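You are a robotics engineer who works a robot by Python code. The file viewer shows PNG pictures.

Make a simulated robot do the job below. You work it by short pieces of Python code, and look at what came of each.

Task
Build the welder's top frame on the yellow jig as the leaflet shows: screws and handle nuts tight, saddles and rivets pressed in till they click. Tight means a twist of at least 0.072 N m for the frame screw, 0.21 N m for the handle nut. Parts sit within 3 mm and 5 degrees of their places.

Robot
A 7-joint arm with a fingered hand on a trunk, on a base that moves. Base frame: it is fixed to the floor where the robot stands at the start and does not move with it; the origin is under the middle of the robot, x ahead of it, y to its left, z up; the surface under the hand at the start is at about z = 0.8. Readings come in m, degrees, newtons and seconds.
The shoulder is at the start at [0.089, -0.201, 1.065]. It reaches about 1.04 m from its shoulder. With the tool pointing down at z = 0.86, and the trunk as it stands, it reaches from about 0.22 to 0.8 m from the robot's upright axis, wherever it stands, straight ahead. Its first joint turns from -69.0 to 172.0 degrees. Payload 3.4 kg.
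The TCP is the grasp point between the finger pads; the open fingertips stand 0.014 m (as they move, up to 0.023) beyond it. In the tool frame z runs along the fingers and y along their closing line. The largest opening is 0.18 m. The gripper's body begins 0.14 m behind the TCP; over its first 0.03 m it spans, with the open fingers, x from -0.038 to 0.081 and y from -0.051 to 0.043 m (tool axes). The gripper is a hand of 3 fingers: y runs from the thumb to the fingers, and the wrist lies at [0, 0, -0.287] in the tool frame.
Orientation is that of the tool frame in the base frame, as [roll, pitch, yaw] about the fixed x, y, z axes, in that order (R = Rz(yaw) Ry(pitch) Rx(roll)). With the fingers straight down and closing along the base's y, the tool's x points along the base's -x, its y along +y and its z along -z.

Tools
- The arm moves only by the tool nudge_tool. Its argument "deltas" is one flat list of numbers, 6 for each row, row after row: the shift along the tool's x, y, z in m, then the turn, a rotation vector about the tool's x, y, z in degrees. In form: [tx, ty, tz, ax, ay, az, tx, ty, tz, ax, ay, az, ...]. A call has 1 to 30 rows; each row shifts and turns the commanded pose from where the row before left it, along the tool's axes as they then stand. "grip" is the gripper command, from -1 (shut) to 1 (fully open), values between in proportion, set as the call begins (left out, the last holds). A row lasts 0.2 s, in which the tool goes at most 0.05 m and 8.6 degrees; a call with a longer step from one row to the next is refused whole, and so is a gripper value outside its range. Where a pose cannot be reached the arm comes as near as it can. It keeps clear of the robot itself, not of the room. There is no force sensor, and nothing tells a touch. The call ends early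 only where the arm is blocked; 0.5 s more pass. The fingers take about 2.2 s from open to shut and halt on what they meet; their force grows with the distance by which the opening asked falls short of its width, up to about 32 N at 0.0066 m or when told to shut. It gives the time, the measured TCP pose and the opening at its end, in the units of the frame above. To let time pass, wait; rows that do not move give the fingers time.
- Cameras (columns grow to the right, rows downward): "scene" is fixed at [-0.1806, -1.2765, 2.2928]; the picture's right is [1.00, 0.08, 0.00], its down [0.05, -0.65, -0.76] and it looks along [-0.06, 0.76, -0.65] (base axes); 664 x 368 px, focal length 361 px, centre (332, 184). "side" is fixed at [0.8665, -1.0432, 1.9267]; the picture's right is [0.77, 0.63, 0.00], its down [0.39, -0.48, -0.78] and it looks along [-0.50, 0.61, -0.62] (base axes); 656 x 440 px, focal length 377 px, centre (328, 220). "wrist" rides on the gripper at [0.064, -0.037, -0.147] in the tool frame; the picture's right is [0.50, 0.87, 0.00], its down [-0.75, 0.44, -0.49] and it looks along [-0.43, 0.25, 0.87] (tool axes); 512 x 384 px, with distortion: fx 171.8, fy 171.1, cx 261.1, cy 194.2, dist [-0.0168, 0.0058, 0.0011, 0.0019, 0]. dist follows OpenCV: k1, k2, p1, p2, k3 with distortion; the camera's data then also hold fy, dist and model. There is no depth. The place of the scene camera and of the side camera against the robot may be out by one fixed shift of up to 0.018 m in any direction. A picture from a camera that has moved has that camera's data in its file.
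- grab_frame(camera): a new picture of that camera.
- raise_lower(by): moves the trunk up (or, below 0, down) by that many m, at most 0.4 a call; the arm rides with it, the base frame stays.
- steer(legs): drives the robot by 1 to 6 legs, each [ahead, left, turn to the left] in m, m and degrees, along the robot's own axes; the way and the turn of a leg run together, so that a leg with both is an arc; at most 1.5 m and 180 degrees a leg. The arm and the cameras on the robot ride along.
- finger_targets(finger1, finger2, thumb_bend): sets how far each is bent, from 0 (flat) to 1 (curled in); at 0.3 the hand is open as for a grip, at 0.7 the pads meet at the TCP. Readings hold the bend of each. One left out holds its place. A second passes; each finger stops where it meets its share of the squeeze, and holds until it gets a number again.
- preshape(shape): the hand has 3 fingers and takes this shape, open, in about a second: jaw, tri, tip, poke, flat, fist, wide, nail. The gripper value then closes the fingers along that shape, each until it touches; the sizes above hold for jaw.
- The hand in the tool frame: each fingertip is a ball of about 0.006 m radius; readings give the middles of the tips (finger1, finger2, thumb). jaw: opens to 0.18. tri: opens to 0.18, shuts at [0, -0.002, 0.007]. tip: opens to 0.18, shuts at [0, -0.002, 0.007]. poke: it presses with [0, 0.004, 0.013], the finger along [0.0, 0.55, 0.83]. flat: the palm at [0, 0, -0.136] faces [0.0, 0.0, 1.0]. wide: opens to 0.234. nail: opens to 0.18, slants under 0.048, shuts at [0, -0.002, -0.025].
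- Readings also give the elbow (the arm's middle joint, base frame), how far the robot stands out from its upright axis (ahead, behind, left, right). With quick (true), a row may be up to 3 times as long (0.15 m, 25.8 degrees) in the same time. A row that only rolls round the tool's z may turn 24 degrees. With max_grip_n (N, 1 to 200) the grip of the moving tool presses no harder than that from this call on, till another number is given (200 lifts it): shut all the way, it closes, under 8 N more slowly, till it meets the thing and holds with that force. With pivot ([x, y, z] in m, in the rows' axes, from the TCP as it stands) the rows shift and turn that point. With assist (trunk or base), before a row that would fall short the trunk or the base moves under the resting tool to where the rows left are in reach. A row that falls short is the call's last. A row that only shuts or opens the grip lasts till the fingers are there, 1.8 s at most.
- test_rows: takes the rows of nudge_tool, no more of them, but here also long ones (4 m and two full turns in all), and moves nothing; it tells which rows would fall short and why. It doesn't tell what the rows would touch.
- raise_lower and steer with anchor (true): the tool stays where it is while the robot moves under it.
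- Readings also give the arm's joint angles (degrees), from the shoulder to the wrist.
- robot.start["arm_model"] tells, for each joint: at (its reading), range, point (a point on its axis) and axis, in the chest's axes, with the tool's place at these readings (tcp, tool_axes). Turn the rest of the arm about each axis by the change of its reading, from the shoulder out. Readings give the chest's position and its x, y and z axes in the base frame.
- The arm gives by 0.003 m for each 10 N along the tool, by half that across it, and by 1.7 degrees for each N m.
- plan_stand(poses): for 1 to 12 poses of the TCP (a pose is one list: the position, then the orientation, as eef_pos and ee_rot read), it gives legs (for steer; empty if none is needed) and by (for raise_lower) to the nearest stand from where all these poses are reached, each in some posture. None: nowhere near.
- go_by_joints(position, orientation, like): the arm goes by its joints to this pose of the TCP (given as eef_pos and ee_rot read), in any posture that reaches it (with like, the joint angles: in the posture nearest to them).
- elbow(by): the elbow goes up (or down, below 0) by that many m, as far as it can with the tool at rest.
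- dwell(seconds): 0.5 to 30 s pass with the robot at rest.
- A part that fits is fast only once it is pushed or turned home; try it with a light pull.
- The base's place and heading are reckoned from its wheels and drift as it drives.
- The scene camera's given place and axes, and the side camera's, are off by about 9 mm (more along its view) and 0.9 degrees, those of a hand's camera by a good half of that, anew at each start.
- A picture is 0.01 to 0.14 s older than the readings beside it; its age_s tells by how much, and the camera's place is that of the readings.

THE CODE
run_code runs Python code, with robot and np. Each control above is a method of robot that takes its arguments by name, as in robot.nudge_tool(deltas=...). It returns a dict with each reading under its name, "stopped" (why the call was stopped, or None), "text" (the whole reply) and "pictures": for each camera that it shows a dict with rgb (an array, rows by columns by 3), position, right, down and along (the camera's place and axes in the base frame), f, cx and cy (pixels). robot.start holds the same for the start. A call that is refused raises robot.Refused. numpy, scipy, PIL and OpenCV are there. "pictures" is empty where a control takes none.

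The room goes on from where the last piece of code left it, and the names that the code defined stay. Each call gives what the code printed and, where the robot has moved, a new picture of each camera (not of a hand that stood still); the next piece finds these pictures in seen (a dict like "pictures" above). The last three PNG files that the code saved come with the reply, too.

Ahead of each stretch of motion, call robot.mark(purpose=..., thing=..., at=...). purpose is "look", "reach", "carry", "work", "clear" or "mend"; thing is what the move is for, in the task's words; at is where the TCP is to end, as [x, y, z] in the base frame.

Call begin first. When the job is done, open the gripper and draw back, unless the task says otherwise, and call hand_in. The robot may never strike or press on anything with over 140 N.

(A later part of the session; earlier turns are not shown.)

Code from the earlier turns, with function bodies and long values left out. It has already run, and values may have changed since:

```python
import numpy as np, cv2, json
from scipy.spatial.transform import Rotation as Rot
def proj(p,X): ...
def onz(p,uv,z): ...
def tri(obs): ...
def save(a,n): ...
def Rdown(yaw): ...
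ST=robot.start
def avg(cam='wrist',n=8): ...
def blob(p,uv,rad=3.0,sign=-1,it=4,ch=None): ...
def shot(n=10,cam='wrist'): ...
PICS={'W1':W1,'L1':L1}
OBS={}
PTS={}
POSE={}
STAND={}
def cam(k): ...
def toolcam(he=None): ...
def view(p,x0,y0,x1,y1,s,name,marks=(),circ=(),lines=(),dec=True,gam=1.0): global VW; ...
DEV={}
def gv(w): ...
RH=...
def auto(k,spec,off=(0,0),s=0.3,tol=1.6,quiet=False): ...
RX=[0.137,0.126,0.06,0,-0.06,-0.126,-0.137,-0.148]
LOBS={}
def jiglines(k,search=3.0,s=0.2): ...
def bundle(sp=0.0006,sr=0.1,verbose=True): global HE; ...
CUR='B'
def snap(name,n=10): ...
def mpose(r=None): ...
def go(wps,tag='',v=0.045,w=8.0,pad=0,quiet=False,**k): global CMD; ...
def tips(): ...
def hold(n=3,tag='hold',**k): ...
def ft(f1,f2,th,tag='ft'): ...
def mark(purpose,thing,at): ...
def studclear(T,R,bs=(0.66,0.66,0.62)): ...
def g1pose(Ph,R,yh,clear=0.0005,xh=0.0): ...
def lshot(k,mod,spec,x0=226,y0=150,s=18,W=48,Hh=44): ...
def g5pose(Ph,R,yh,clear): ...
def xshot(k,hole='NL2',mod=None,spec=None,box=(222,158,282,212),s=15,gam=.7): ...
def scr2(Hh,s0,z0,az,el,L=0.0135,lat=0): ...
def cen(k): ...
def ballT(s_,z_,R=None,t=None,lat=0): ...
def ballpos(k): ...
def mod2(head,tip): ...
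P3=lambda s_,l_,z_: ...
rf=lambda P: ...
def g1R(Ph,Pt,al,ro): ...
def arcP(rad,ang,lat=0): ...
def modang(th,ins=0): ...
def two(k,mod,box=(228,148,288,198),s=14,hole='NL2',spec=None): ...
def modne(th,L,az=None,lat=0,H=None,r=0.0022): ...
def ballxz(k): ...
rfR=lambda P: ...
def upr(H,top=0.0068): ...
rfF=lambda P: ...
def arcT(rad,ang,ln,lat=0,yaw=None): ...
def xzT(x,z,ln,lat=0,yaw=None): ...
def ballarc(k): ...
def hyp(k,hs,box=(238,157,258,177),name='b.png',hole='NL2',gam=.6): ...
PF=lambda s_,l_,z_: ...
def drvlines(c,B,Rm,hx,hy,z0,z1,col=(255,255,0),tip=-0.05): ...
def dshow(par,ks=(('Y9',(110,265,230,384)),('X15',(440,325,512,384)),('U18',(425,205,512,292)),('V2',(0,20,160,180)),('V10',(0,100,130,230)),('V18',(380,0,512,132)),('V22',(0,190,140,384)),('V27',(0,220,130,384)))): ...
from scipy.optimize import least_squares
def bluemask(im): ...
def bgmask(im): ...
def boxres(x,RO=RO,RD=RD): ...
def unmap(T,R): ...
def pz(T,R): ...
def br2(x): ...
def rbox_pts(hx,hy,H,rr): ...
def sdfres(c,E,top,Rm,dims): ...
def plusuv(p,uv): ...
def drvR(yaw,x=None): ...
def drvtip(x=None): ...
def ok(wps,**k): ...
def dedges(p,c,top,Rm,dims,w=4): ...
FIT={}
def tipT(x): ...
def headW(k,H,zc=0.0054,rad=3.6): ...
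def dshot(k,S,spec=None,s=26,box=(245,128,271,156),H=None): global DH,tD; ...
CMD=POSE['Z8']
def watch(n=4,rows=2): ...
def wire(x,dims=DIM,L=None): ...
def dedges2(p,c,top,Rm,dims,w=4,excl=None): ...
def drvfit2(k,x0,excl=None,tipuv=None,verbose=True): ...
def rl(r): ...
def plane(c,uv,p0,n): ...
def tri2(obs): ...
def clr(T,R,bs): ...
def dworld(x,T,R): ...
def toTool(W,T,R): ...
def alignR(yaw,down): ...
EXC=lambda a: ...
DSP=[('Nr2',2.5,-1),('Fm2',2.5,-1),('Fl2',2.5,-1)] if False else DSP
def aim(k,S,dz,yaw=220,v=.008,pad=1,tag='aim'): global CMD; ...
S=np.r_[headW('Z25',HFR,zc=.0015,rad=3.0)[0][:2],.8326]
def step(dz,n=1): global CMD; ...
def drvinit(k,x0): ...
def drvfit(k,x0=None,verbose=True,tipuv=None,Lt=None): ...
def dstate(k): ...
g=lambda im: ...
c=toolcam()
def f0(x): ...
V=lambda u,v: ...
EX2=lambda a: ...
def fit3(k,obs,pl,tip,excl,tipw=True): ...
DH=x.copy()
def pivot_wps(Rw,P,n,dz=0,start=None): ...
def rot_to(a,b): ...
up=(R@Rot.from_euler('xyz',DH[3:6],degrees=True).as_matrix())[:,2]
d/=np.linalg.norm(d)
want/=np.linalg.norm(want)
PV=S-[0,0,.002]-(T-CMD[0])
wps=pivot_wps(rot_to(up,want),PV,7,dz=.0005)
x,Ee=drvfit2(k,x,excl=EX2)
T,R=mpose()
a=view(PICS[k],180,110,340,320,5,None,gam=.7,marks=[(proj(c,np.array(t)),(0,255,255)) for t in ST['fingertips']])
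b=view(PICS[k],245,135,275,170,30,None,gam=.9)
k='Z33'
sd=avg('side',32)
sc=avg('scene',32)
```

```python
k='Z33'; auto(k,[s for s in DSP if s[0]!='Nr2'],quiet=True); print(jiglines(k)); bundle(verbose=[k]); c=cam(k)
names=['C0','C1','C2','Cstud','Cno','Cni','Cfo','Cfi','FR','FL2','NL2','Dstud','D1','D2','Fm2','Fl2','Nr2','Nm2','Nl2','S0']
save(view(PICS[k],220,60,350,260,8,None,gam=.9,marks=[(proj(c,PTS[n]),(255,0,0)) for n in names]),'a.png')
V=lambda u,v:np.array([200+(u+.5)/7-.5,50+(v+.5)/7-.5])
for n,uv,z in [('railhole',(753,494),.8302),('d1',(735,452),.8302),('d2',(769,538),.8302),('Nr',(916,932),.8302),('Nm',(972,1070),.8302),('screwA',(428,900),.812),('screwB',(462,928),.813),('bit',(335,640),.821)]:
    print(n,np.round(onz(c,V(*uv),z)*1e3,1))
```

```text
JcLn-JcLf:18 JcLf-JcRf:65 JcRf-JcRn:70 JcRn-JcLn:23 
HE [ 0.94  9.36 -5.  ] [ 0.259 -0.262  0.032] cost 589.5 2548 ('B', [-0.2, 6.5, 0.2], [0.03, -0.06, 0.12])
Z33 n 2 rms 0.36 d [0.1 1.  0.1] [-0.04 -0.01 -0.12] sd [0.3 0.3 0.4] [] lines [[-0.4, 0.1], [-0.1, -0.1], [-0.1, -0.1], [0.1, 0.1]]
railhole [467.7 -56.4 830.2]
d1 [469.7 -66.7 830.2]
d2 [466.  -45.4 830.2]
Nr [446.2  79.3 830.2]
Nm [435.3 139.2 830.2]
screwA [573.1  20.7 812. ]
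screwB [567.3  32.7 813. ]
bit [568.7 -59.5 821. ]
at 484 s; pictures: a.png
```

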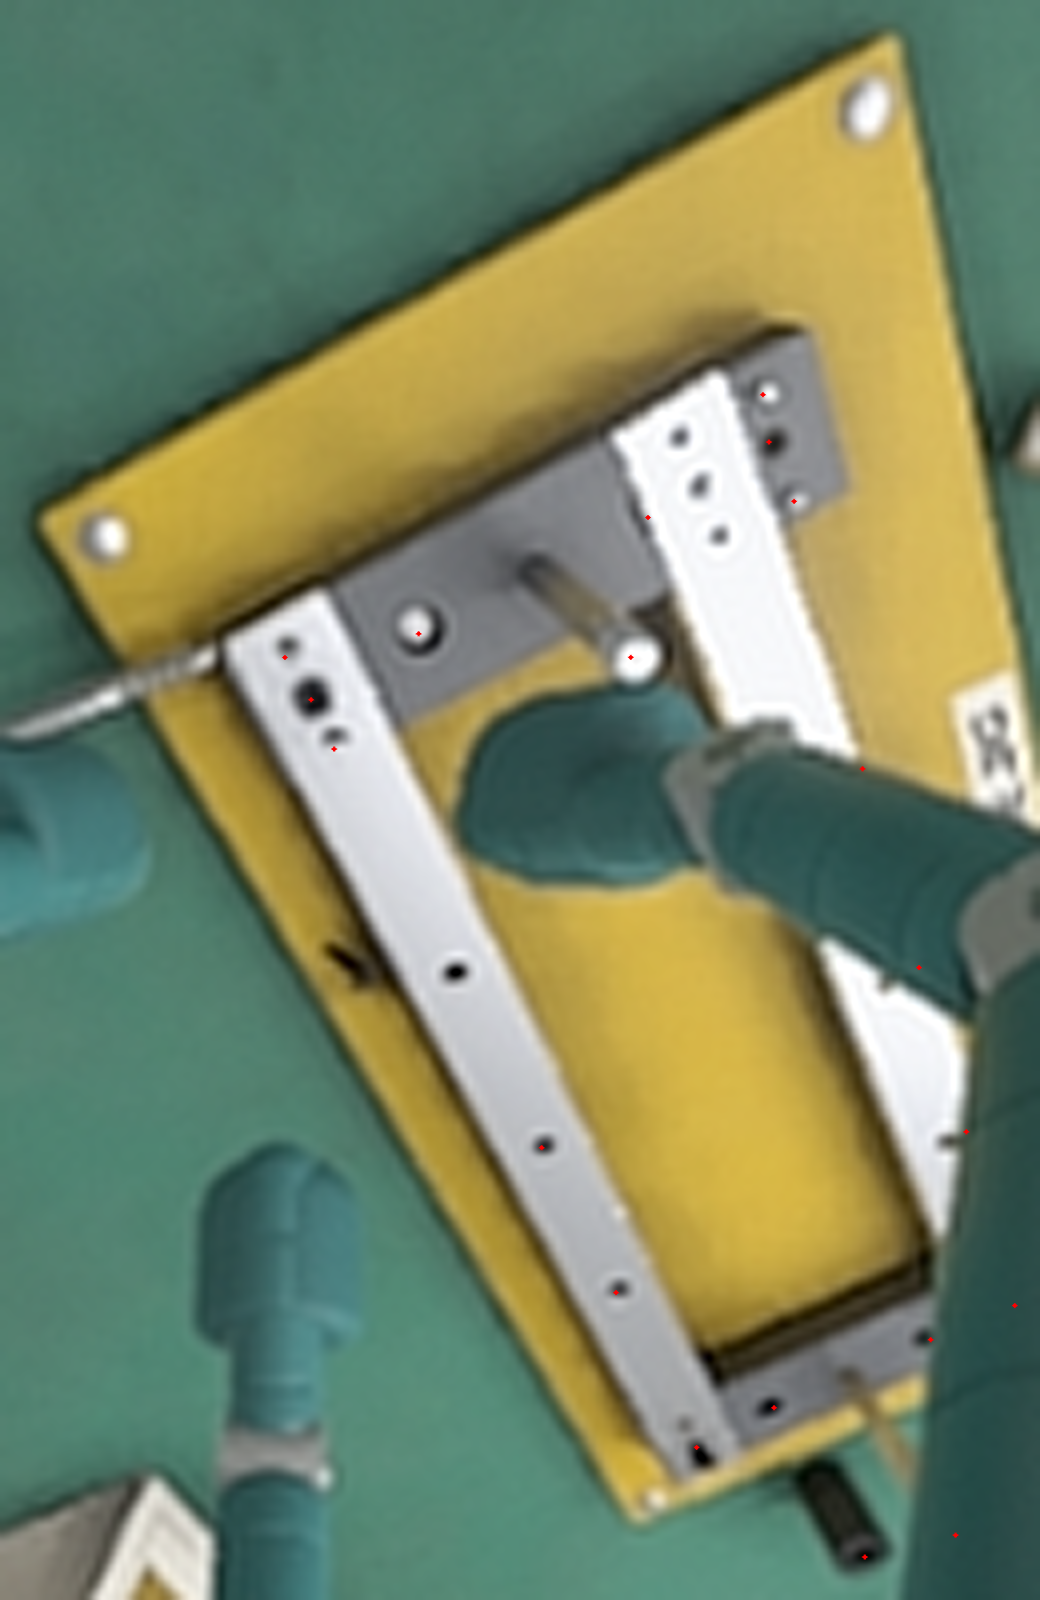

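```python
print(RX)
NLp=PTS['NL2'].copy(); Eh=np.array([.4677,-.0564,.8302]); u=(Eh-NLp)/np.linalg.norm(Eh-NLp); print(np.linalg.norm(Eh-NLp),np.degrees(np.arctan2(u[1],u[0])))
G=Eh-u*.075; yawg=np.degrees(np.arctan2(u[1],u[0]))+360; Rg=Rdown(yawg); Tg=G+Rg[:,1]*.006; Tg[2]=.8348
print(np.round(Tg*1e3,1),yawg,studclear(Tg,Rg,(.58,.58,.58)))
wps=[(np.r_[Tg[:2]+[.02,-.01],.93],Rdown(yawg-10),.03),(Tg+[0,0,.045],Rg,.02)]
print(ok(wps+[(Tg,Rg)]))
for T_,R_ in [((CMD[0]*(1-s)+wps[0][0]*s),Rdown(220+s*(yawg-230))) for s in np.linspace(0,1,5)]: print(studclear(T_,R_,(.58,.58,.58)))
```

```text
[0.137, 0.126, 0.06, 0, -0.06, -0.126, -0.137, -0.148]
0.2733438602151443 -80.4861249848705
[449.4  16.6 834.8] 279.5138750151295 [[np.float64(74.9), np.float64(120.7), np.float64(77.0)], [np.float64(237.6), np.float64(167.3), np.float64(197.1)]]
True
[[np.float64(78.0), np.float64(106.6), np.float64(118.4)], [np.float64(304.9), np.float64(279.6), np.float64(338.7)]]
[[np.float64(59.8), np.float64(84.9), np.float64(91.9)], [np.float64(288.4), np.float64(245.1), np.float64(309.1)]]
[[np.float64(50.7), np.float64(76.9), np.float64(69.5)], [np.float64(273.2), np.float64(216.1), np.float64(278.7)]]
[[np.float64(54.2), np.float64(85.7), np.float64(58.7)], [np.float64(259.0), np.float64(194.4), np.float64(248.3)]]
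[[np.float64(67.9), np.float64(106.4), np.float64(67.3)], [np.float64(245.5), np.float64(181.8), np.float64(218.6)]]
at 484 s; pictures: scene, wrist, side
```

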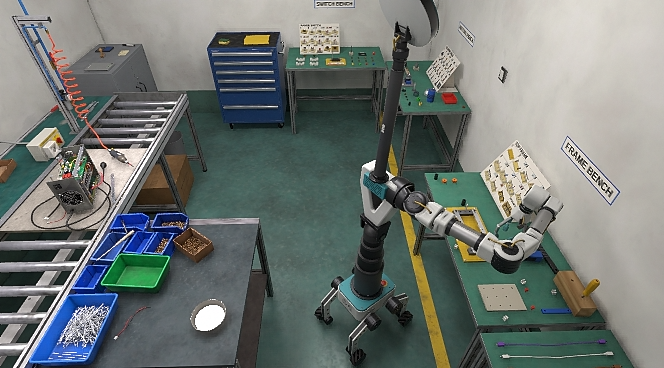

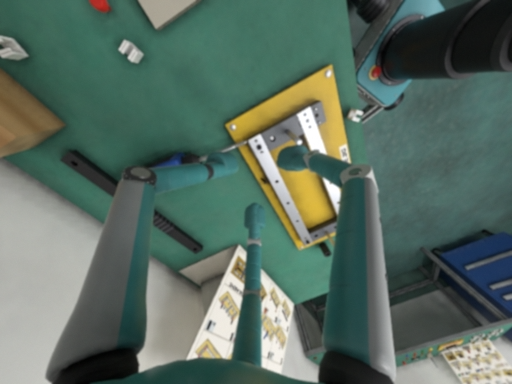

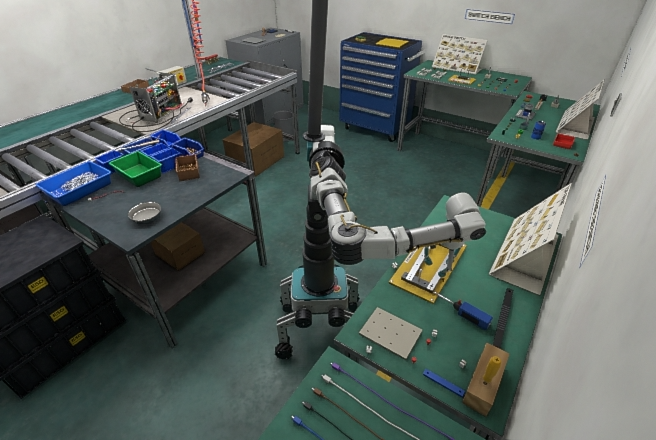

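```python
mark('mend','near rail',Tg)
go(wps,'A0',grip=gv(.056),max_grip_n=12,pad=1)
k='A0'; snap(k,24); FSP2=[('Fm2',0.002,-1,[0,0,1]),('Fl2',0.002,-1,[0,0,1]),('C0',0.002,-1,[0,0,1])]
auto(k,FSP2); print(jiglines(k)); bundle(verbose=[k]); c=cam(k)
save(view(PICS[k],130,0,400,300,5,None,gam=.9,marks=[(proj(c,PTS[n]),(255,0,0)) for n in names]),'a.png')
```

```text
t 486.5 pos [450.2  18.7 878.7] w 0.054 q [ 121   75 -125  121  -89   80   76] err [ 0.8  2.1 -1.1] [-0.23 -0.31 -0.3 ]

HE [ 1.01  9.28 -4.66] [ 0.241 -0.313  0.002] cost 133760.5 2548 ('B', [0.1, 6.5, 0.8], [0.13, -0.21, 0.07])
A0 n 27 rms 1369.65 d [22.9 14.1 20.4] [ 4.11 -2.88 -1.1 ] sd [0.5 0.6 0.6] [('A0', [-135.8, 110.9]), ('A1', [-132.8, 99.0]), ('A3', [-126.5, 69.0]), ('B0', [-167.8, 115.4]), ('R0', [-127.4, 133.0]), ('R1', [-127.7, 139.6]), ('R2', [-127.8, 146.9]), ('Astud', [-142.9, 90.4]), ('N0', [-143.4, 54.2]), ('N1', [-152.8, 60.3]), ('S0', [-167.3, 125.9]), ('PLf', [-169.0, 171.6]), ('PLn', [-186.6, 176.0]), ('JLf', [-52.3, -26.2]), ('JLn', [-187.6, 148.4]), ('lf712_380', [-0.6, -0.2]), ('lf868_610', [-44.8, 6.3]), ('lf628_558', [-43.8, -14.0]), ('lf368_580', [-116.1, 39.6]), ('lf330_520', [-66.7, -16.5]), ('lf535_292', [-0.8, -0.2]), ('lf860_505', [-2.4, -0.7]), ('lf240_605', [-66.1, -13.8]), ('lf232_200', [-10031.5, 2.8]), ('JcLn', [-187.8, 144.3]), ('JcLf', [-139.9, 127.0]), ('LfBL', [-117.7, 18.9])] lines [[211.3, 175.8], [88.5, 75.5], [-19.4, -45.8]]
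at 486 s; pictures: scene, wrist, side, a.png
```

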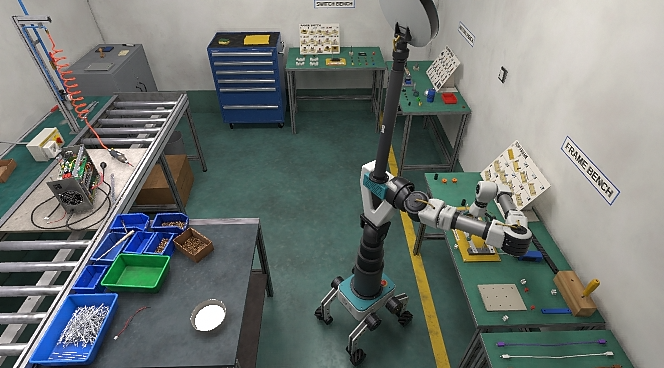

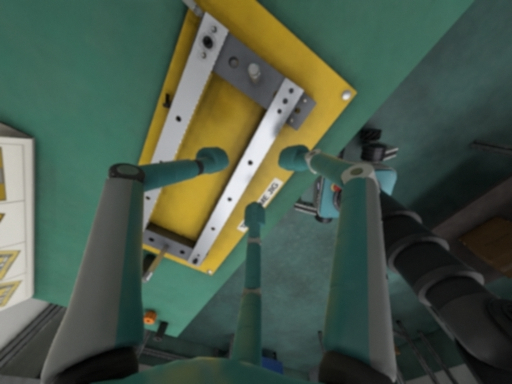

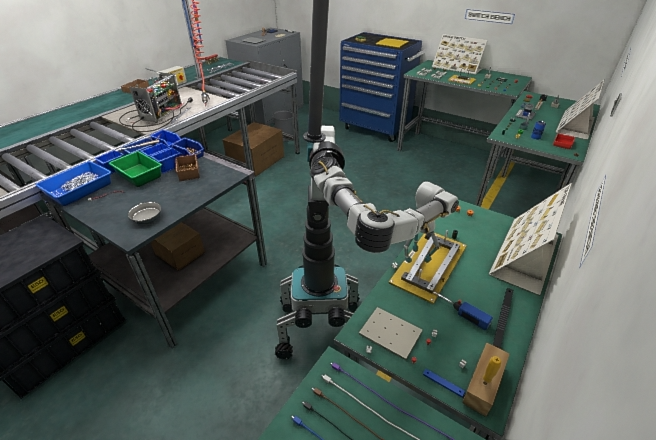

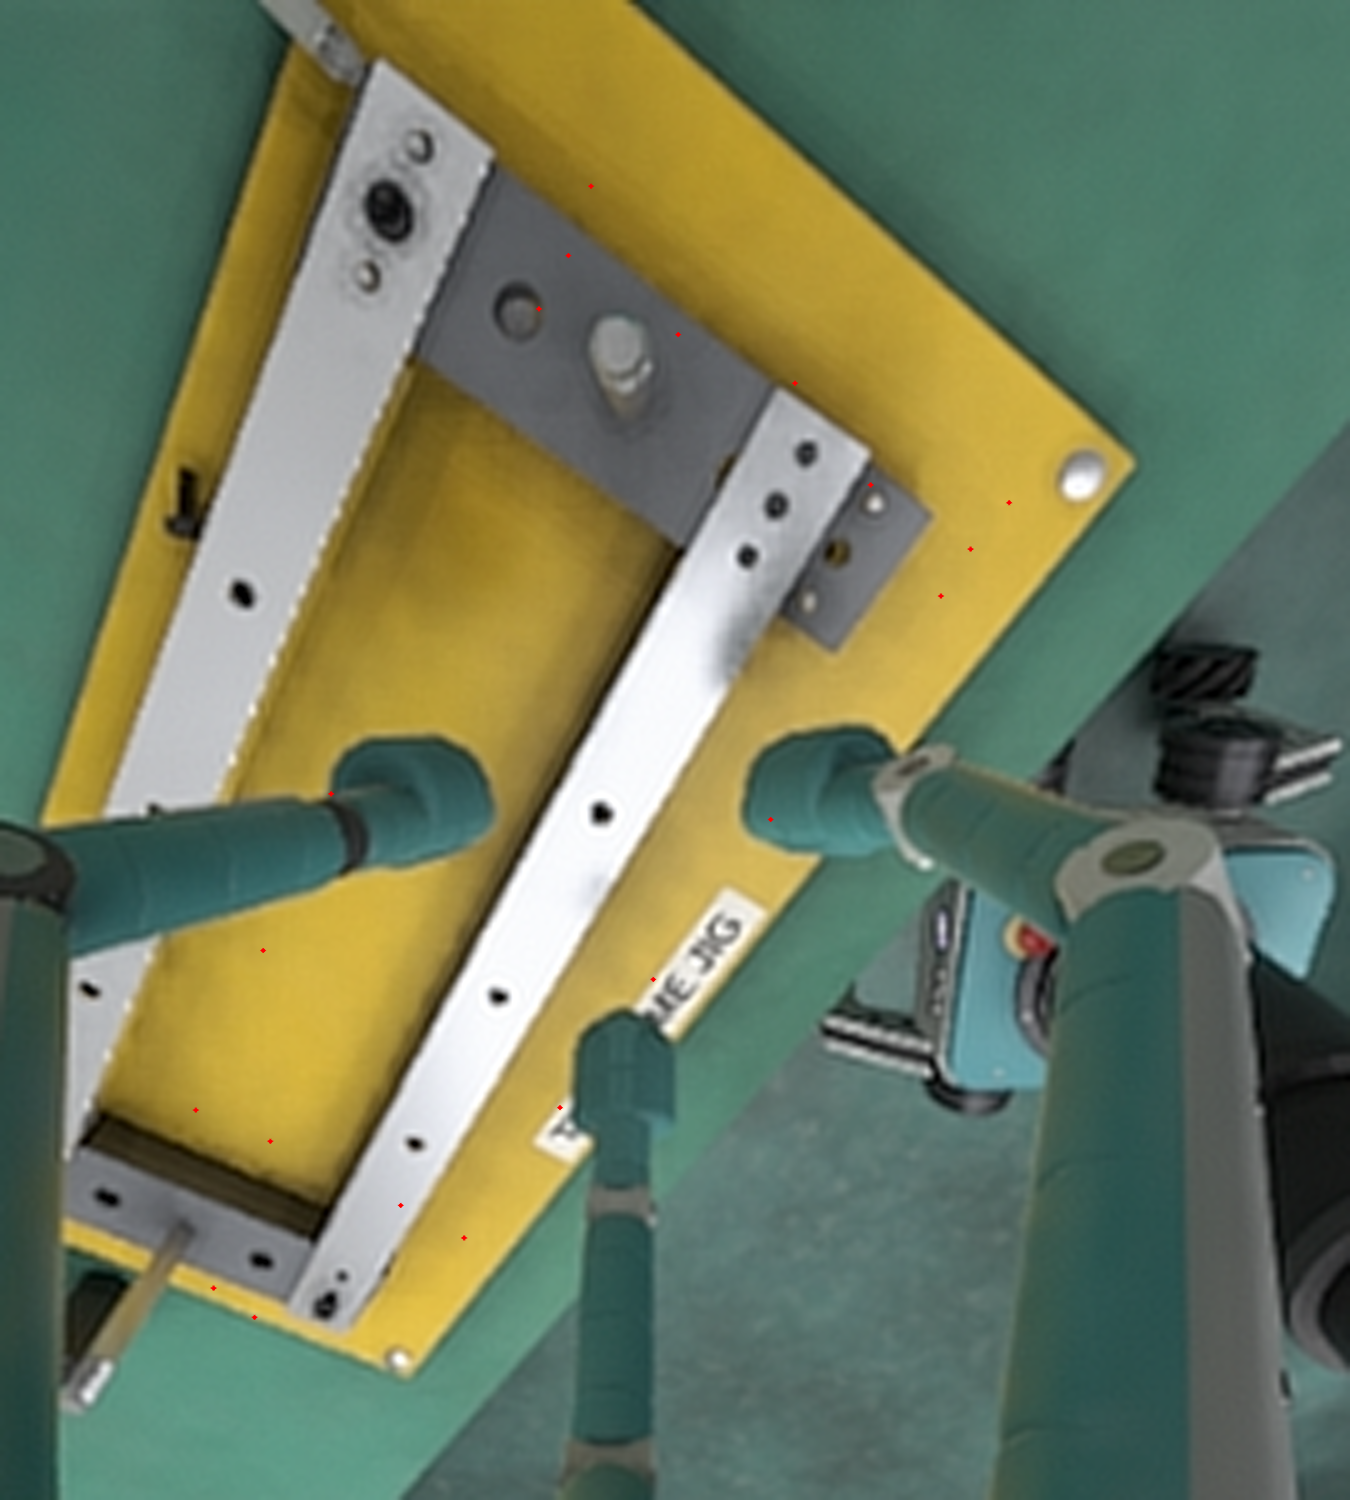

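```python
PICS['a0']=PICS.pop('A0'); STAND['a0']='B'
for d in (POSE,DEV,STAND): d.pop('A0',None)
for key in [q for q in OBS if q[0]=='A0']: del OBS[key]
for key in [q for q in LOBS if q[0]=='A0']: del LOBS[key]
cnt={}
for (k_,n) in OBS: cnt.setdefault(n,[]).append(k_)
for n in list(PTS):
    if n.startswith('lf') and len(cnt.get(n,[]))>=2: PTS[n]=tri([(cam(k_),OBS[(k_,n)][0]) for k_ in cnt[n]])[0]
bundle(verbose=['Z33']); bundle(verbose=['Z33'])
LASTSNAP=['a0']
def snap(name,n=10):
    assert name not in PICS or name==LASTSNAP[0],'name in use'
    p=shot(n); PICS[name]=p; STAND[name]=CUR; LASTSNAP[0]=name; return p
k='a0'; auto(k,FSP2); print(jiglines(k)); bundle(verbose=[k]); c=cam(k)
print({n:np.round(PTS[n]*1e3,1).tolist() for n in ['FR','FL2','NL2','NR2','C0','Cni','Cno','Cstud','Dstud','Fm2','JcRf','JcLn']})
save(view(PICS[k],150,0,330,180,8,None,gam=.9,marks=[(proj(c,PTS[n]),(255,0,0)) for n in names]),'a.png')
```

```text
HE [ 0.93  9.36 -4.99] [ 0.259 -0.261  0.031] cost 582.3 2496 ('B', [-0.2, 6.5, 0.2], [0.03, -0.06, 0.12])
Z33 n 2 rms 0.36 d [0.1 1.  0.1] [-0.04 -0.01 -0.12] sd [0.3 0.3 0.4] [] lines [[-0.4, 0.1], [-0.1, -0.1], [-0.1, -0.1], [0.1, 0.1]]
HE [ 0.93  9.36 -4.99] [ 0.259 -0.261  0.031] cost 582.3 2496 ('B', [-0.2, 6.5, 0.2], [0.03, -0.06, 0.12])
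Z33 n 2 rms 0.36 d [0.1 1.  0.1] [-0.04 -0.01 -0.12] sd [0.3 0.3 0.4] [] lines [[-0.4, 0.1], [-0.1, -0.1], [-0.1, -0.1], [0.1, 0.1]]
Fm2 [-4.6  3.3] X; Fl2 [ 0.3 -0.1] ; C0 [-1.1  0.7] ; 
JcLn-JcLf:45 JcLf-JcRf:33 JcRf-JcRn:47 JcRn-JcLn:40 
HE [ 0.93  9.36 -4.99] [ 0.259 -0.261  0.032] cost 589.2 2508 ('B', [-0.2, 6.5, 0.2], [0.03, -0.06, 0.12])
a0 n 2 rms 0.37 d [-0.4 -0.5  0.8] [-0.03  0.03 -0.01] sd [0.2 0.2 0.2] [] lines [[0.0, -0.1], [-0.0, 0.1], [-0.1, -0.1], [0.3, 0.2]]
{'FR': [555.3, -46.0, 830.3], 'FL2': [527.3, 225.8, 830.3], 'NL2': [422.5, 213.2, 830.2], 'NR2': [452.1, -58.8, 830.2], 'C0': [452.1, -58.5, 827.9], 'Cni': [451.3, -47.4, 833.7], 'Cno': [453.9, -69.1, 833.7], 'Cstud': [503.5, -52.4, 889.8], 'Dstud': [473.7, 220.5, 890.0], 'Fm2': [541.5, 89.0, 830.1], 'JcRf': [593.4, -95.9, 809.8], 'JcLn': [370.0, 262.7, 809.6]}
at 486 s; pictures: a.png
```

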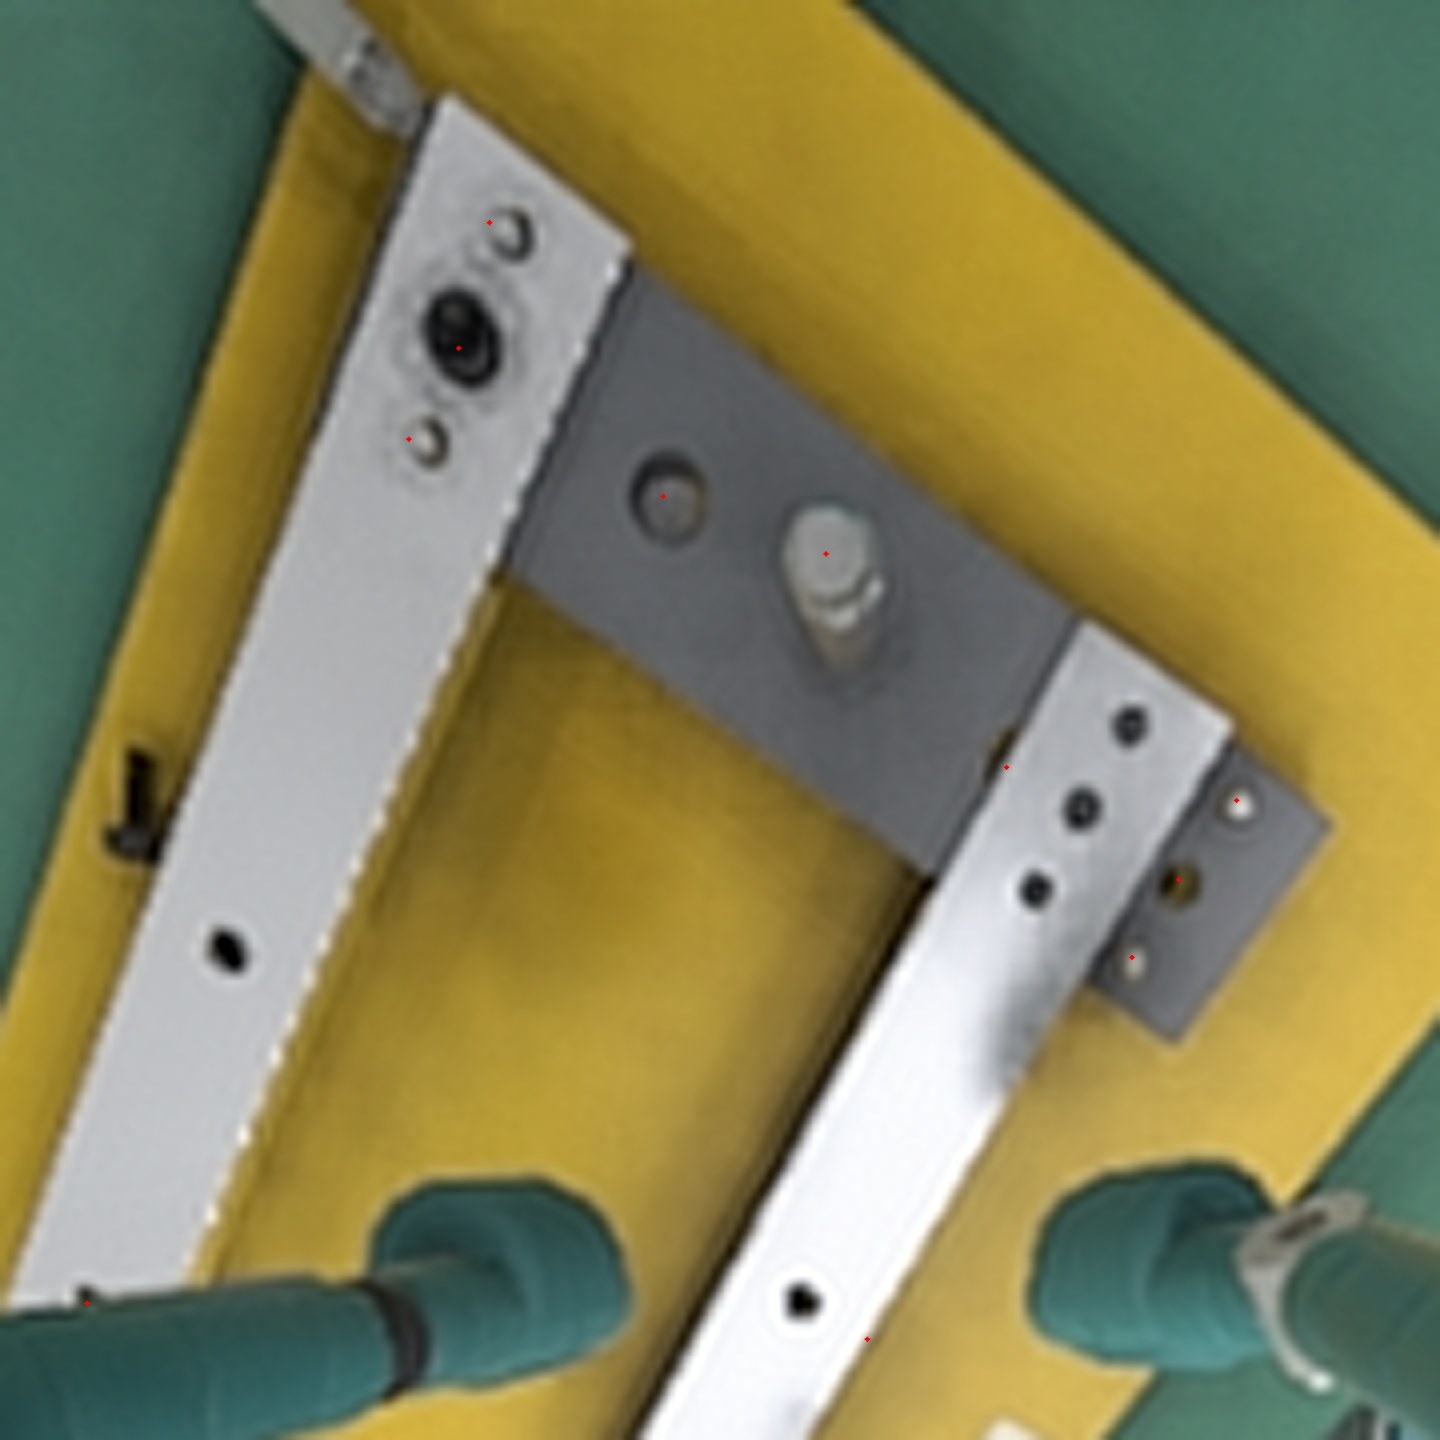

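```python
k='a0'; c=cam(k); V=lambda u,v:np.array([150+(u+.5)/8-.5,(v+.5)/8-.5])
HN={n:onz(c,blob(PICS[k],V(*uv),3.5,-1),.8298) for n,uv in dict(o=(1130,725),h=(1082,808),i=(1036,890),r=(802,1302)).items()}
HN['m']=onz(c,blob(PICS[k],np.array([229.2,198.8]),3,-1),.8298); HN['l']=onz(c,blob(PICS[k],np.array([212.5,228.2]),3,-1),.8298)
print({n:np.round(v*1e3,1).tolist() for n,v in HN.items()})
print('dowels',np.round(onz(c,V(1239,804),.8335)*1e3,1),np.round(onz(c,V(1134,963),.8335)*1e3,1),np.round(onz(c,blob(PICS[k],V(1180,885),3.5,-1),.8278)*1e3,1))
print('screw',np.round(onz(c,V(143,752),.8118)*1e3,1),np.round(onz(c,V(132,843),.8137)*1e3,1))
u=(HN['h']-HN['l']); u/=np.linalg.norm(u); yawg=np.degrees(np.arctan2(u[1],u[0]))+360; print(yawg, 'left hole',np.round((HN['h']-u*.274)*1e3,1))
Rg=Rdown(yawg); G=HN['h']-u*.075; Tg=G+Rg[:,1]*.0065; Tg[2]=.8350
CMD=(CMD[0],CMD[1]); e=POSE[k][0]-CMD[0]; print(np.round(e*1e3,1))
go([(Tg+[0,0,.012]-e*[.6,.6,0],Rg,.015),(Tg-e*[.6,.6,0],Rg,.006)],'a1',pad=1)
k='a1'; snap(k,16); auto(k,FSP2[1:],quiet=True); jiglines(k); bundle(verbose=[k]); T,R=POSE[k]
print('rail centre in tool',np.round(R.T@(G-T)*1e3,1),np.round(R.T@u,3),tips())
save(view(PICS[k],170,60,350,250,6,None,gam=.9),'a.png')
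```

```text
{'o': [469.7, -67.0, 829.8], 'h': [468.0, -56.3, 829.8], 'i': [466.1, -45.5, 829.8], 'r': [455.7, 19.6, 829.8], 'm': [446.0, 78.9, 829.8], 'l': [436.6, 138.3, 829.8]}
dowels [453.2 -69.1 833.5] [450.5 -47.  833.5] [452.3 -57.7 827.8]
screw [573.5  19.4 811.8] [569.1  30.4 813.7]
279.1545517568627 left hole [424.4 214.2 829.8]
[0.2 0.8 0.4]
t 488.1 pos [450.1  18.8 835.5] w 0.054 q [ 112   74 -122  119  -94   75   77] err [0.6 2.5 0.5] [-0.23 -0.31  0.07]
HE [ 0.94  9.37 -4.99] [ 0.258 -0.262  0.033] cost 596.4 2516 ('B', [-0.2, 6.5, 0.2], [0.03, -0.06, 0.12])
a1 n 1 rms 0.72 d [-0.4 -0.8 -0.1] [ 0.02  0.06 -0.01] sd [0.2 0.1 0.2] [('C0', [-0.2, -1.0])] lines [[-0.0, -0.0], [0.0, -0.1], [0.2, 0.1]]
rail centre in tool [ 0.5 -5.7  5.7] [1.    0.001 0.004] [[28.7, 17.2, 7.4], [-30.3, 17.4, 8.0], [0.3, -33.7, 8.2]]
at 488 s; pictures: scene, wrist, side, a.png
```

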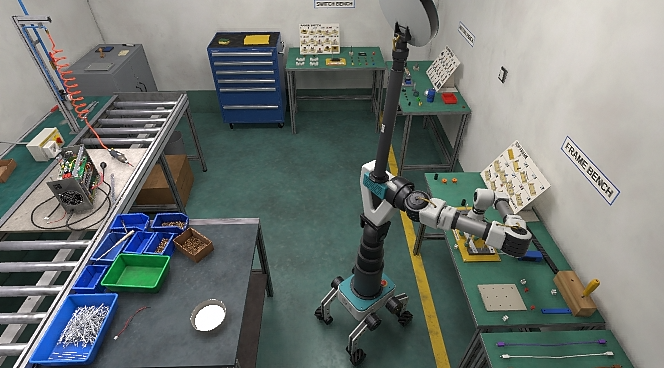

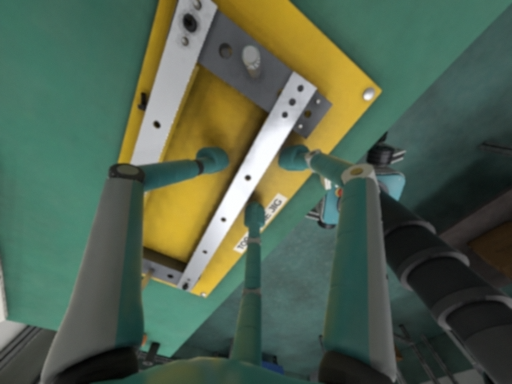

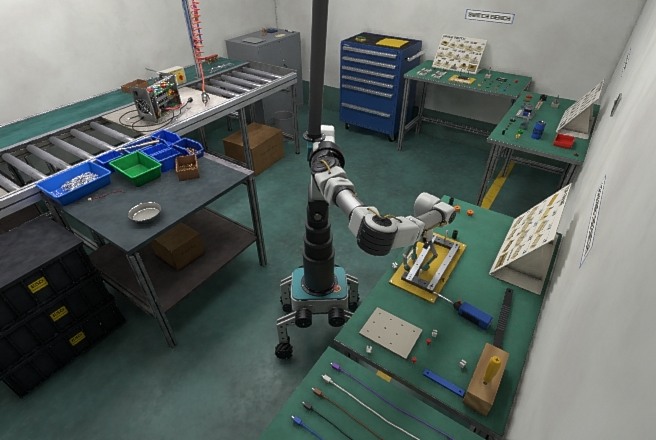

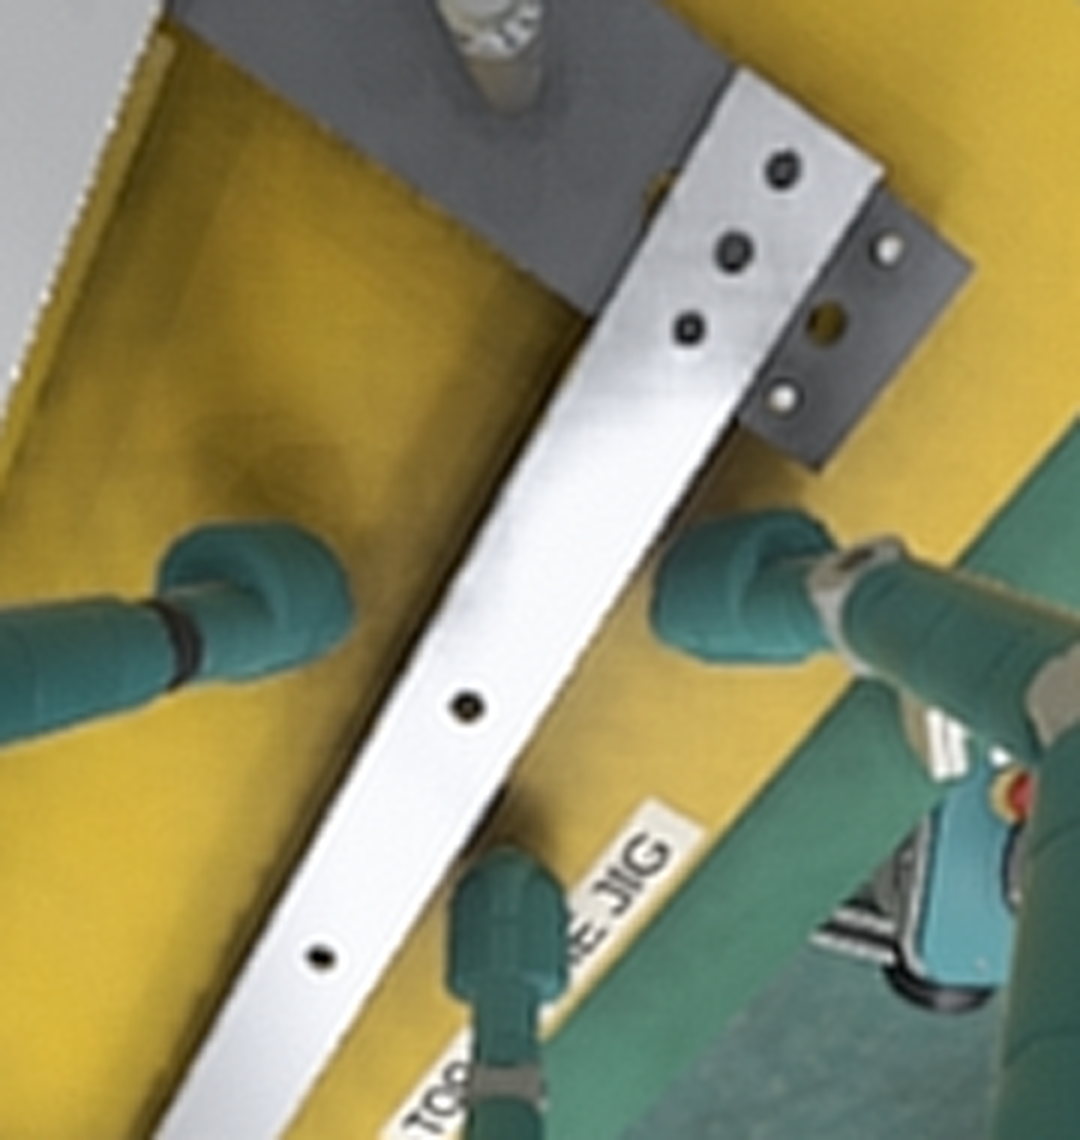

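```python
o=step(-.0008)
ft(0.64,0.64,0.70); hold(2); print(rl(ST))
def railshot(k,zs=None):
    snap(k,16); jiglines(k); bundle(verbose=False); c=cam(k); T,R=POSE[k]; tc=toolcam(); global RH
    for n in RH: RH[n]=blob(PICS[k],RH[n],4.0 if n in 'ohir' else 3.2,-1)
    return c
k='a2'; snap(k,16); jiglines(k); bundle(verbose=[k]); c=cam(k)
RH={n:blob(PICS[k],proj(c,HN[n]),4.0 if n in 'ohir' else 3.2,-1) for n in HN}
print({n:np.round(onz(c,RH[n],.8298)*1e3,1).tolist() for n in RH})
save(view(PICS[k],170,60,350,300,5,None,gam=.9,marks=[(RH[n],(255,0,0)) for n in RH]),'a.png')
```

```text
t 488.4 z 835.2 e 1.0 lat [-0.5, -0.1] rad [33.5, 34.9, 33.7] w 54.0 yaw 0.07 xy [0.1 2.3]
t 489.8 None w 0.0207 bend [0.64, 0.64, 0.66] tips [[18.1, 10.6, 6.9], [-17.4, 10.7, 6.9], [0.3, -20.2, 10.3]] err [0.  2.2 0.8]
t 490.4 w 0.0205 tips [[17.9, 9.3, 6.4], [-16.5, 9.3, 6.5], [-0.5, -22.0, 9.8]] err [0.1 0.4 0.7]
([20.2, 18.9, 22.0], [0.9, -0.2, 0.5], [6.4, 6.5, 9.8])
HE [ 0.94  9.37 -4.99] [ 0.259 -0.262  0.032] cost 596.8 2522 ('B', [-0.2, 6.5, 0.2], [0.03, -0.06, 0.12])
a2 n 0 rms 0.00 d [-0.2  0.3 -0.2] [ 0.01 -0.    0.02] sd [0.2 0.2 0.2] [] lines [[-0.0, 0.0], [0.0, -0.1], [-0.0, 0.0]]
{'o': [469.5, -67.6, 829.8], 'h': [467.7, -56.6, 829.8], 'i': [465.9, -45.7, 829.8], 'r': [455.4, 19.7, 829.8], 'm': [445.6, 79.3, 829.8], 'l': [435.9, 138.7, 829.8]}
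at 490 s; pictures: scene, wrist, side, a.png
```

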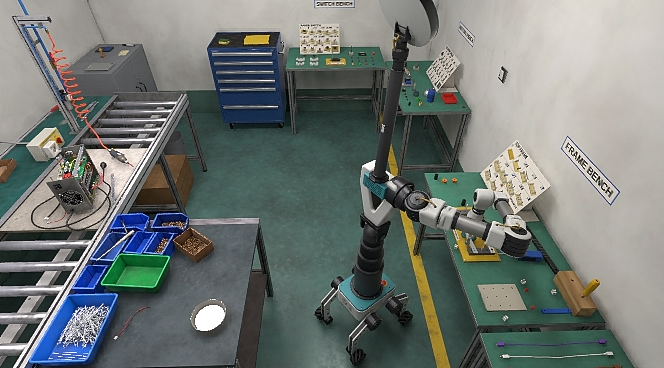

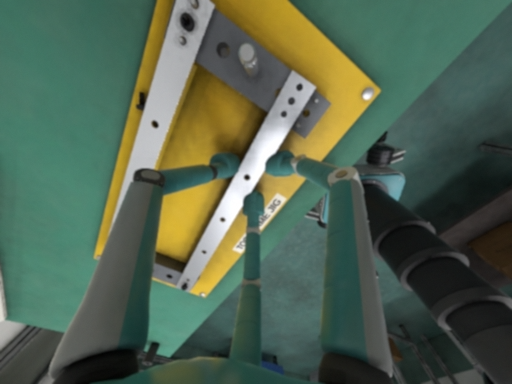

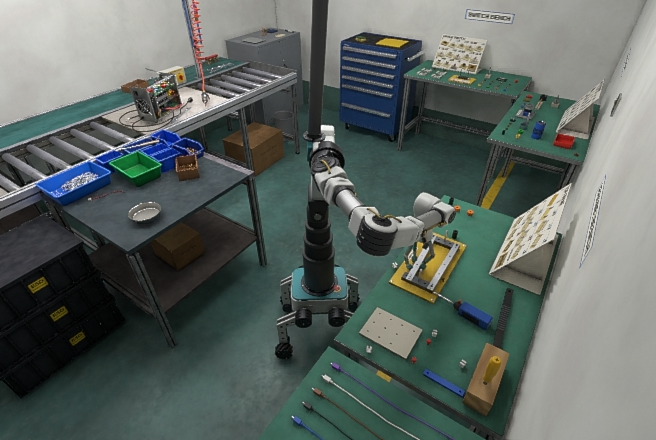

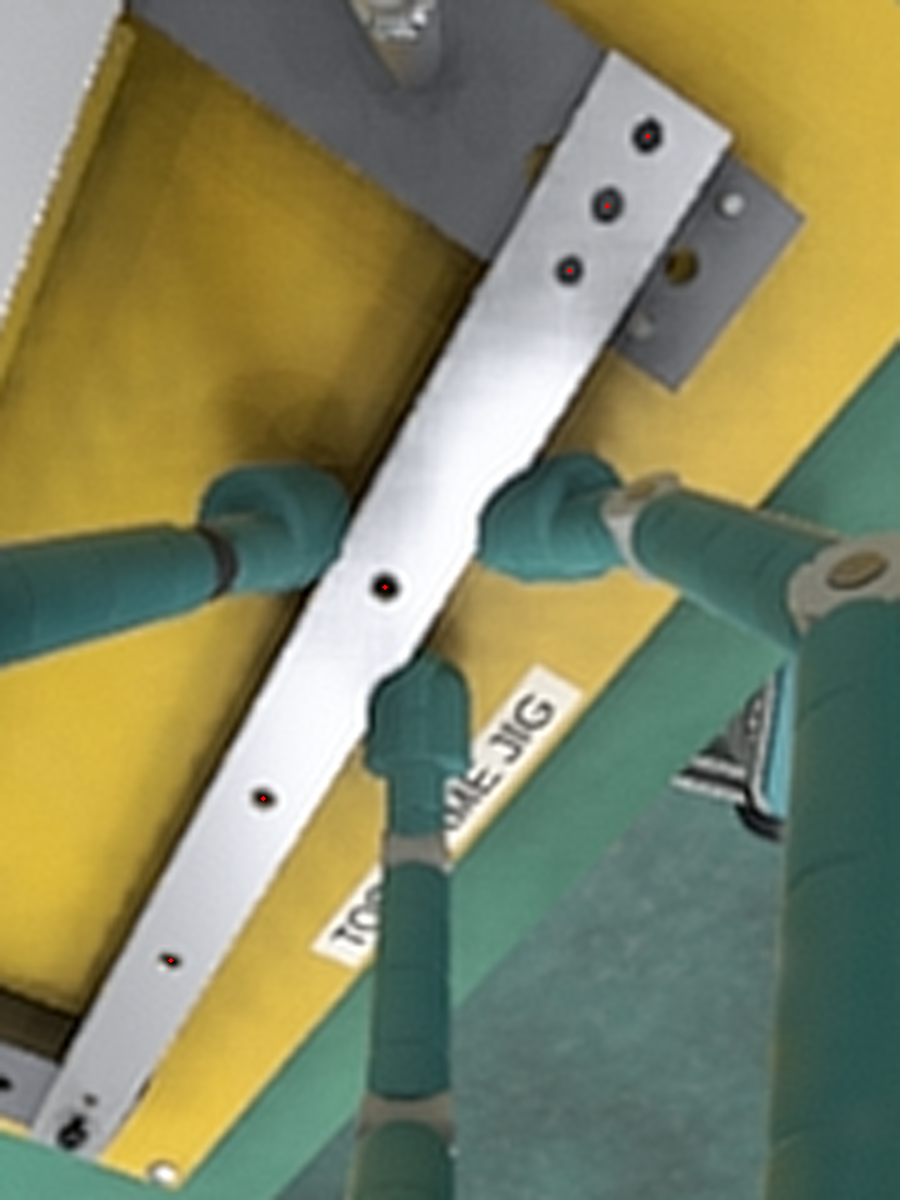

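```python
Tm,Rm_=POSE['a2']; off=Tm-CMD[0]
PL=HN['h']-u*.290; PL[2]=.8278
axl=np.cross(u,[0,0,1.]); axl/=np.linalg.norm(axl)
Rl=Rot.from_rotvec(axl*np.arcsin(.0092/.290)).as_matrix(); print(np.round((Rl@(HN['h']-PL)+PL)*1e3,1))
wps=pivot_wps(Rl,PL-off,4)
mark('mend','near rail',wps[-1][0])
go(wps,'a3',pad=1); print(rl(ST))
def railpose(k):
    c=cam(k); xs=dict(o=.148,h=.137,i=.126,r=.060,m=0,l=-.060)
    for n in RH: RH[n]=blob(PICS[k],RH[n],4.0 if n in 'ohir' else 3.2,-1)
    def f(x):
        uu=np.array([np.cos(x[3])*np.cos(x[4]),np.sin(x[3])*np.cos(x[4]),np.sin(x[4])])
        return np.concatenate([(proj(c,x[:3]+uu*xs[n])-RH[n]) for n in RH])
    s=least_squares(f,np.r_[HN['m'],np.arctan2(u[1],u[0]),0],x_scale=.01); x=s.x; uu=np.array([np.cos(x[3])*np.cos(x[4]),np.sin(x[3])*np.cos(x[4]),np.sin(x[4])])
    print(k,'right hole',np.round((x[:3]+uu*.137)*1e3,1),'left hole',np.round((x[:3]-uu*.137)*1e3,1),'res',np.round(np.abs(s.fun).max(),2)); return x[:3]+uu*.137,x[:3]-uu*.137
RH0=dict(RH); railpose('a2')
k='a3'; snap(k,16); jiglines(k); bundle(verbose=False); railpose(k); print({n:np.round(RH[n]-RH0[n],1).tolist() for n in RH})
save(view(PICS[k],170,60,350,300,5,None,gam=.9,marks=[(RH[n],(255,0,0)) for n in RH]),'a.png')
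```

```text
[467.9 -56.1 839. ]
t 491.6 pos [449.8  18.  840.9] w 0.0205 q [ 112   73 -122  119  -93   77   78] err [ 0.4  1.4 -0.1] [0.21 0.17 0.06]
([19.8, 18.9, 22.0], [1.9, -0.6, 0.5], [7.3, 7.2, 9.8])
a2 right hole [467.8 -56.6 830.6] left hole [423.8 213.9 830.6] res 0.09
a3 right hole [468.8 -56.1 837.5] left hole [424.  214.2 831.2] res 0.07
{'o': [-1.0, -0.8], 'h': [-0.9, -0.9], 'i': [-0.9, -0.8], 'r': [-0.3, -0.5], 'm': [0.0, -0.3], 'l': [0.2, -0.2]}
at 492 s; pictures: scene, wrist, side, a.png
```

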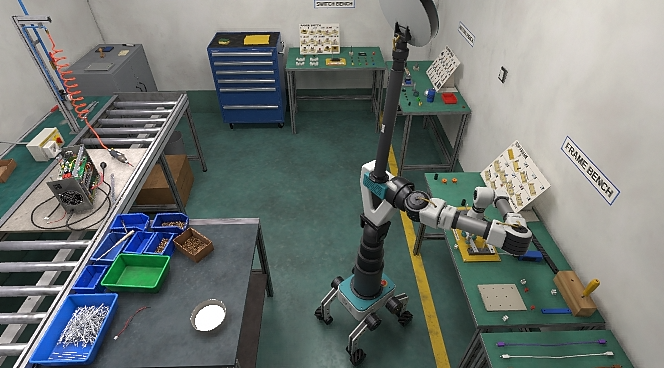

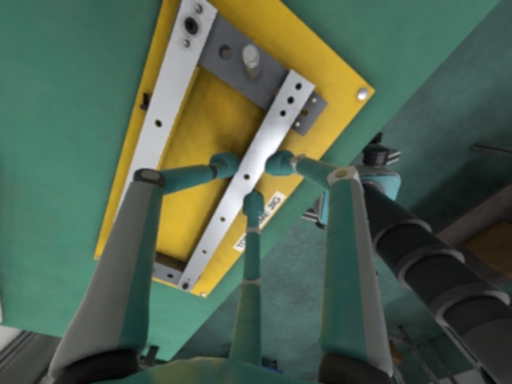

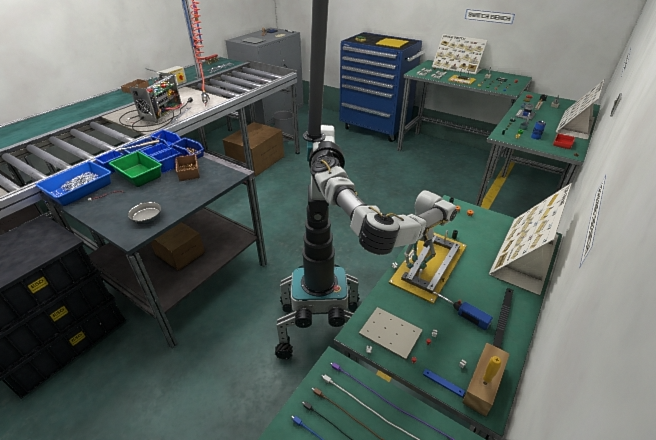

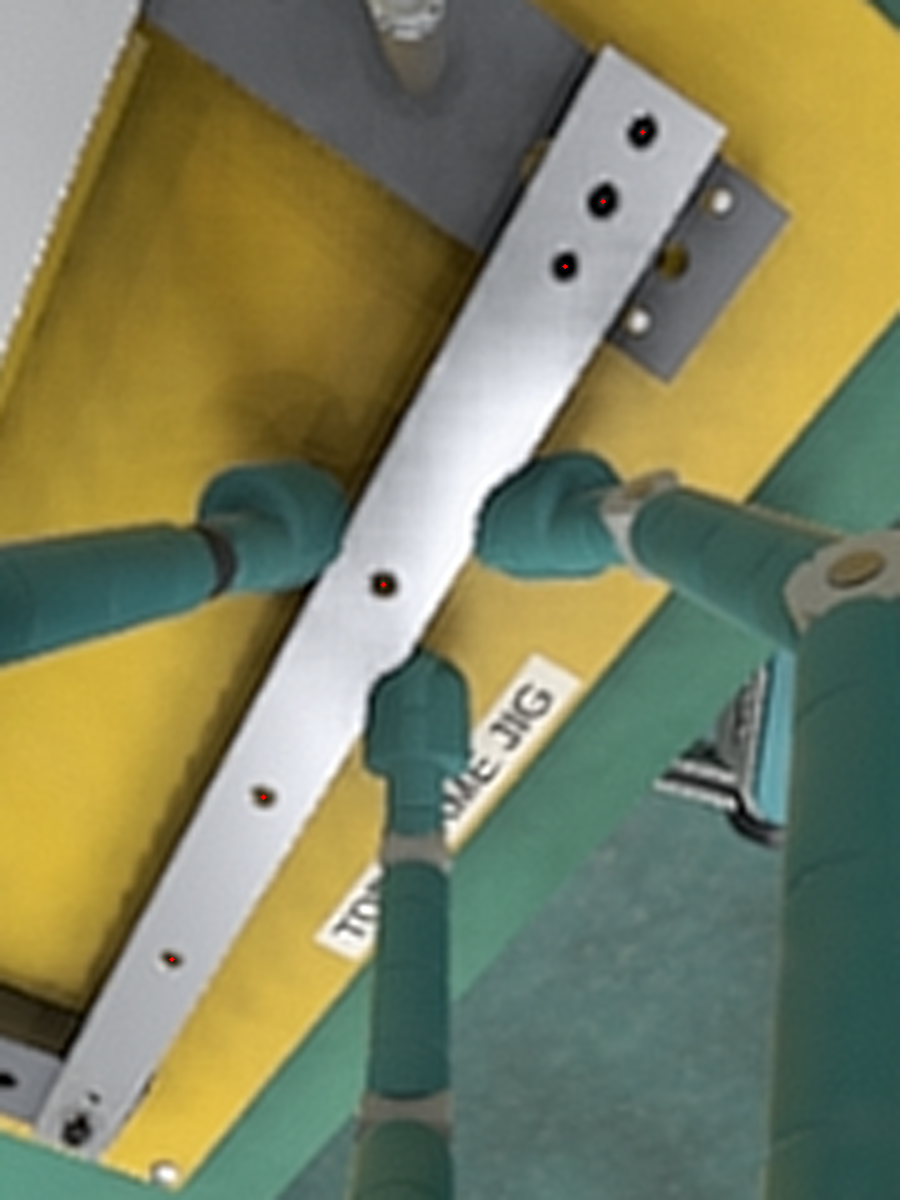

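```python
Hr,Hl=railpose('a3'); off=POSE['a3'][0]-CMD[0]
def swing(Hr,Hl,target,dz):
    a0=np.arctan2(*(Hr-Hl)[[1,0]]); a1=np.arctan2(*(target-Hl)[[1,0]]); uu=(Hr-Hl)/np.linalg.norm(Hr-Hl); ax=np.cross(uu,[0,0,1.]); ax/=np.linalg.norm(ax)
    return Rot.from_rotvec([0,0,a1-a0]).as_matrix(),Rot.from_rotvec(ax*dz/.274).as_matrix()
Rz_,Rl=swing(Hr,Hl,PTS['C0'],.0016)
w1=pivot_wps(Rl,Hl-off,1); w2=pivot_wps(Rz_,Hl-off,5,start=w1[-1])
mark('mend','near rail',w2[-1][0])
go(w1+w2,'a4',pad=1); print(rl(ST))
k='a4'; snap(k,24); jiglines(k); bundle(verbose=False); Hr,Hl=railpose(k); c=cam(k)
save(np.hstack([view(PICS[k],170,60,350,300,4,None,gam=.9),view(PICS[k],270,65,330,125,16,None,gam=.9,marks=[(proj(c,PTS[n]),(255,0,0)) for n in ('C0','Cni','Cno')])]),'a.png')
```

```text
a3 right hole [468.8 -56.1 837.5] left hole [424.  214.2 831.2] res 0.07
t 493.3 pos [437.3  18.3 842. ] w 0.02 q [ 112   73 -122  121  -94   77   84] err [ 0.1  2.9 -0.2] [ 0.1  -0.25 -0.18]
([19.8, 18.9, 22.0], [1.9, -0.6, 0.5], [7.3, 7.2, 9.8])
a4 right hole [453.2 -57.6 840. ] left hole [423.2 214.6 831. ] res 0.19
at 493 s; pictures: scene, wrist, side, a.png
```

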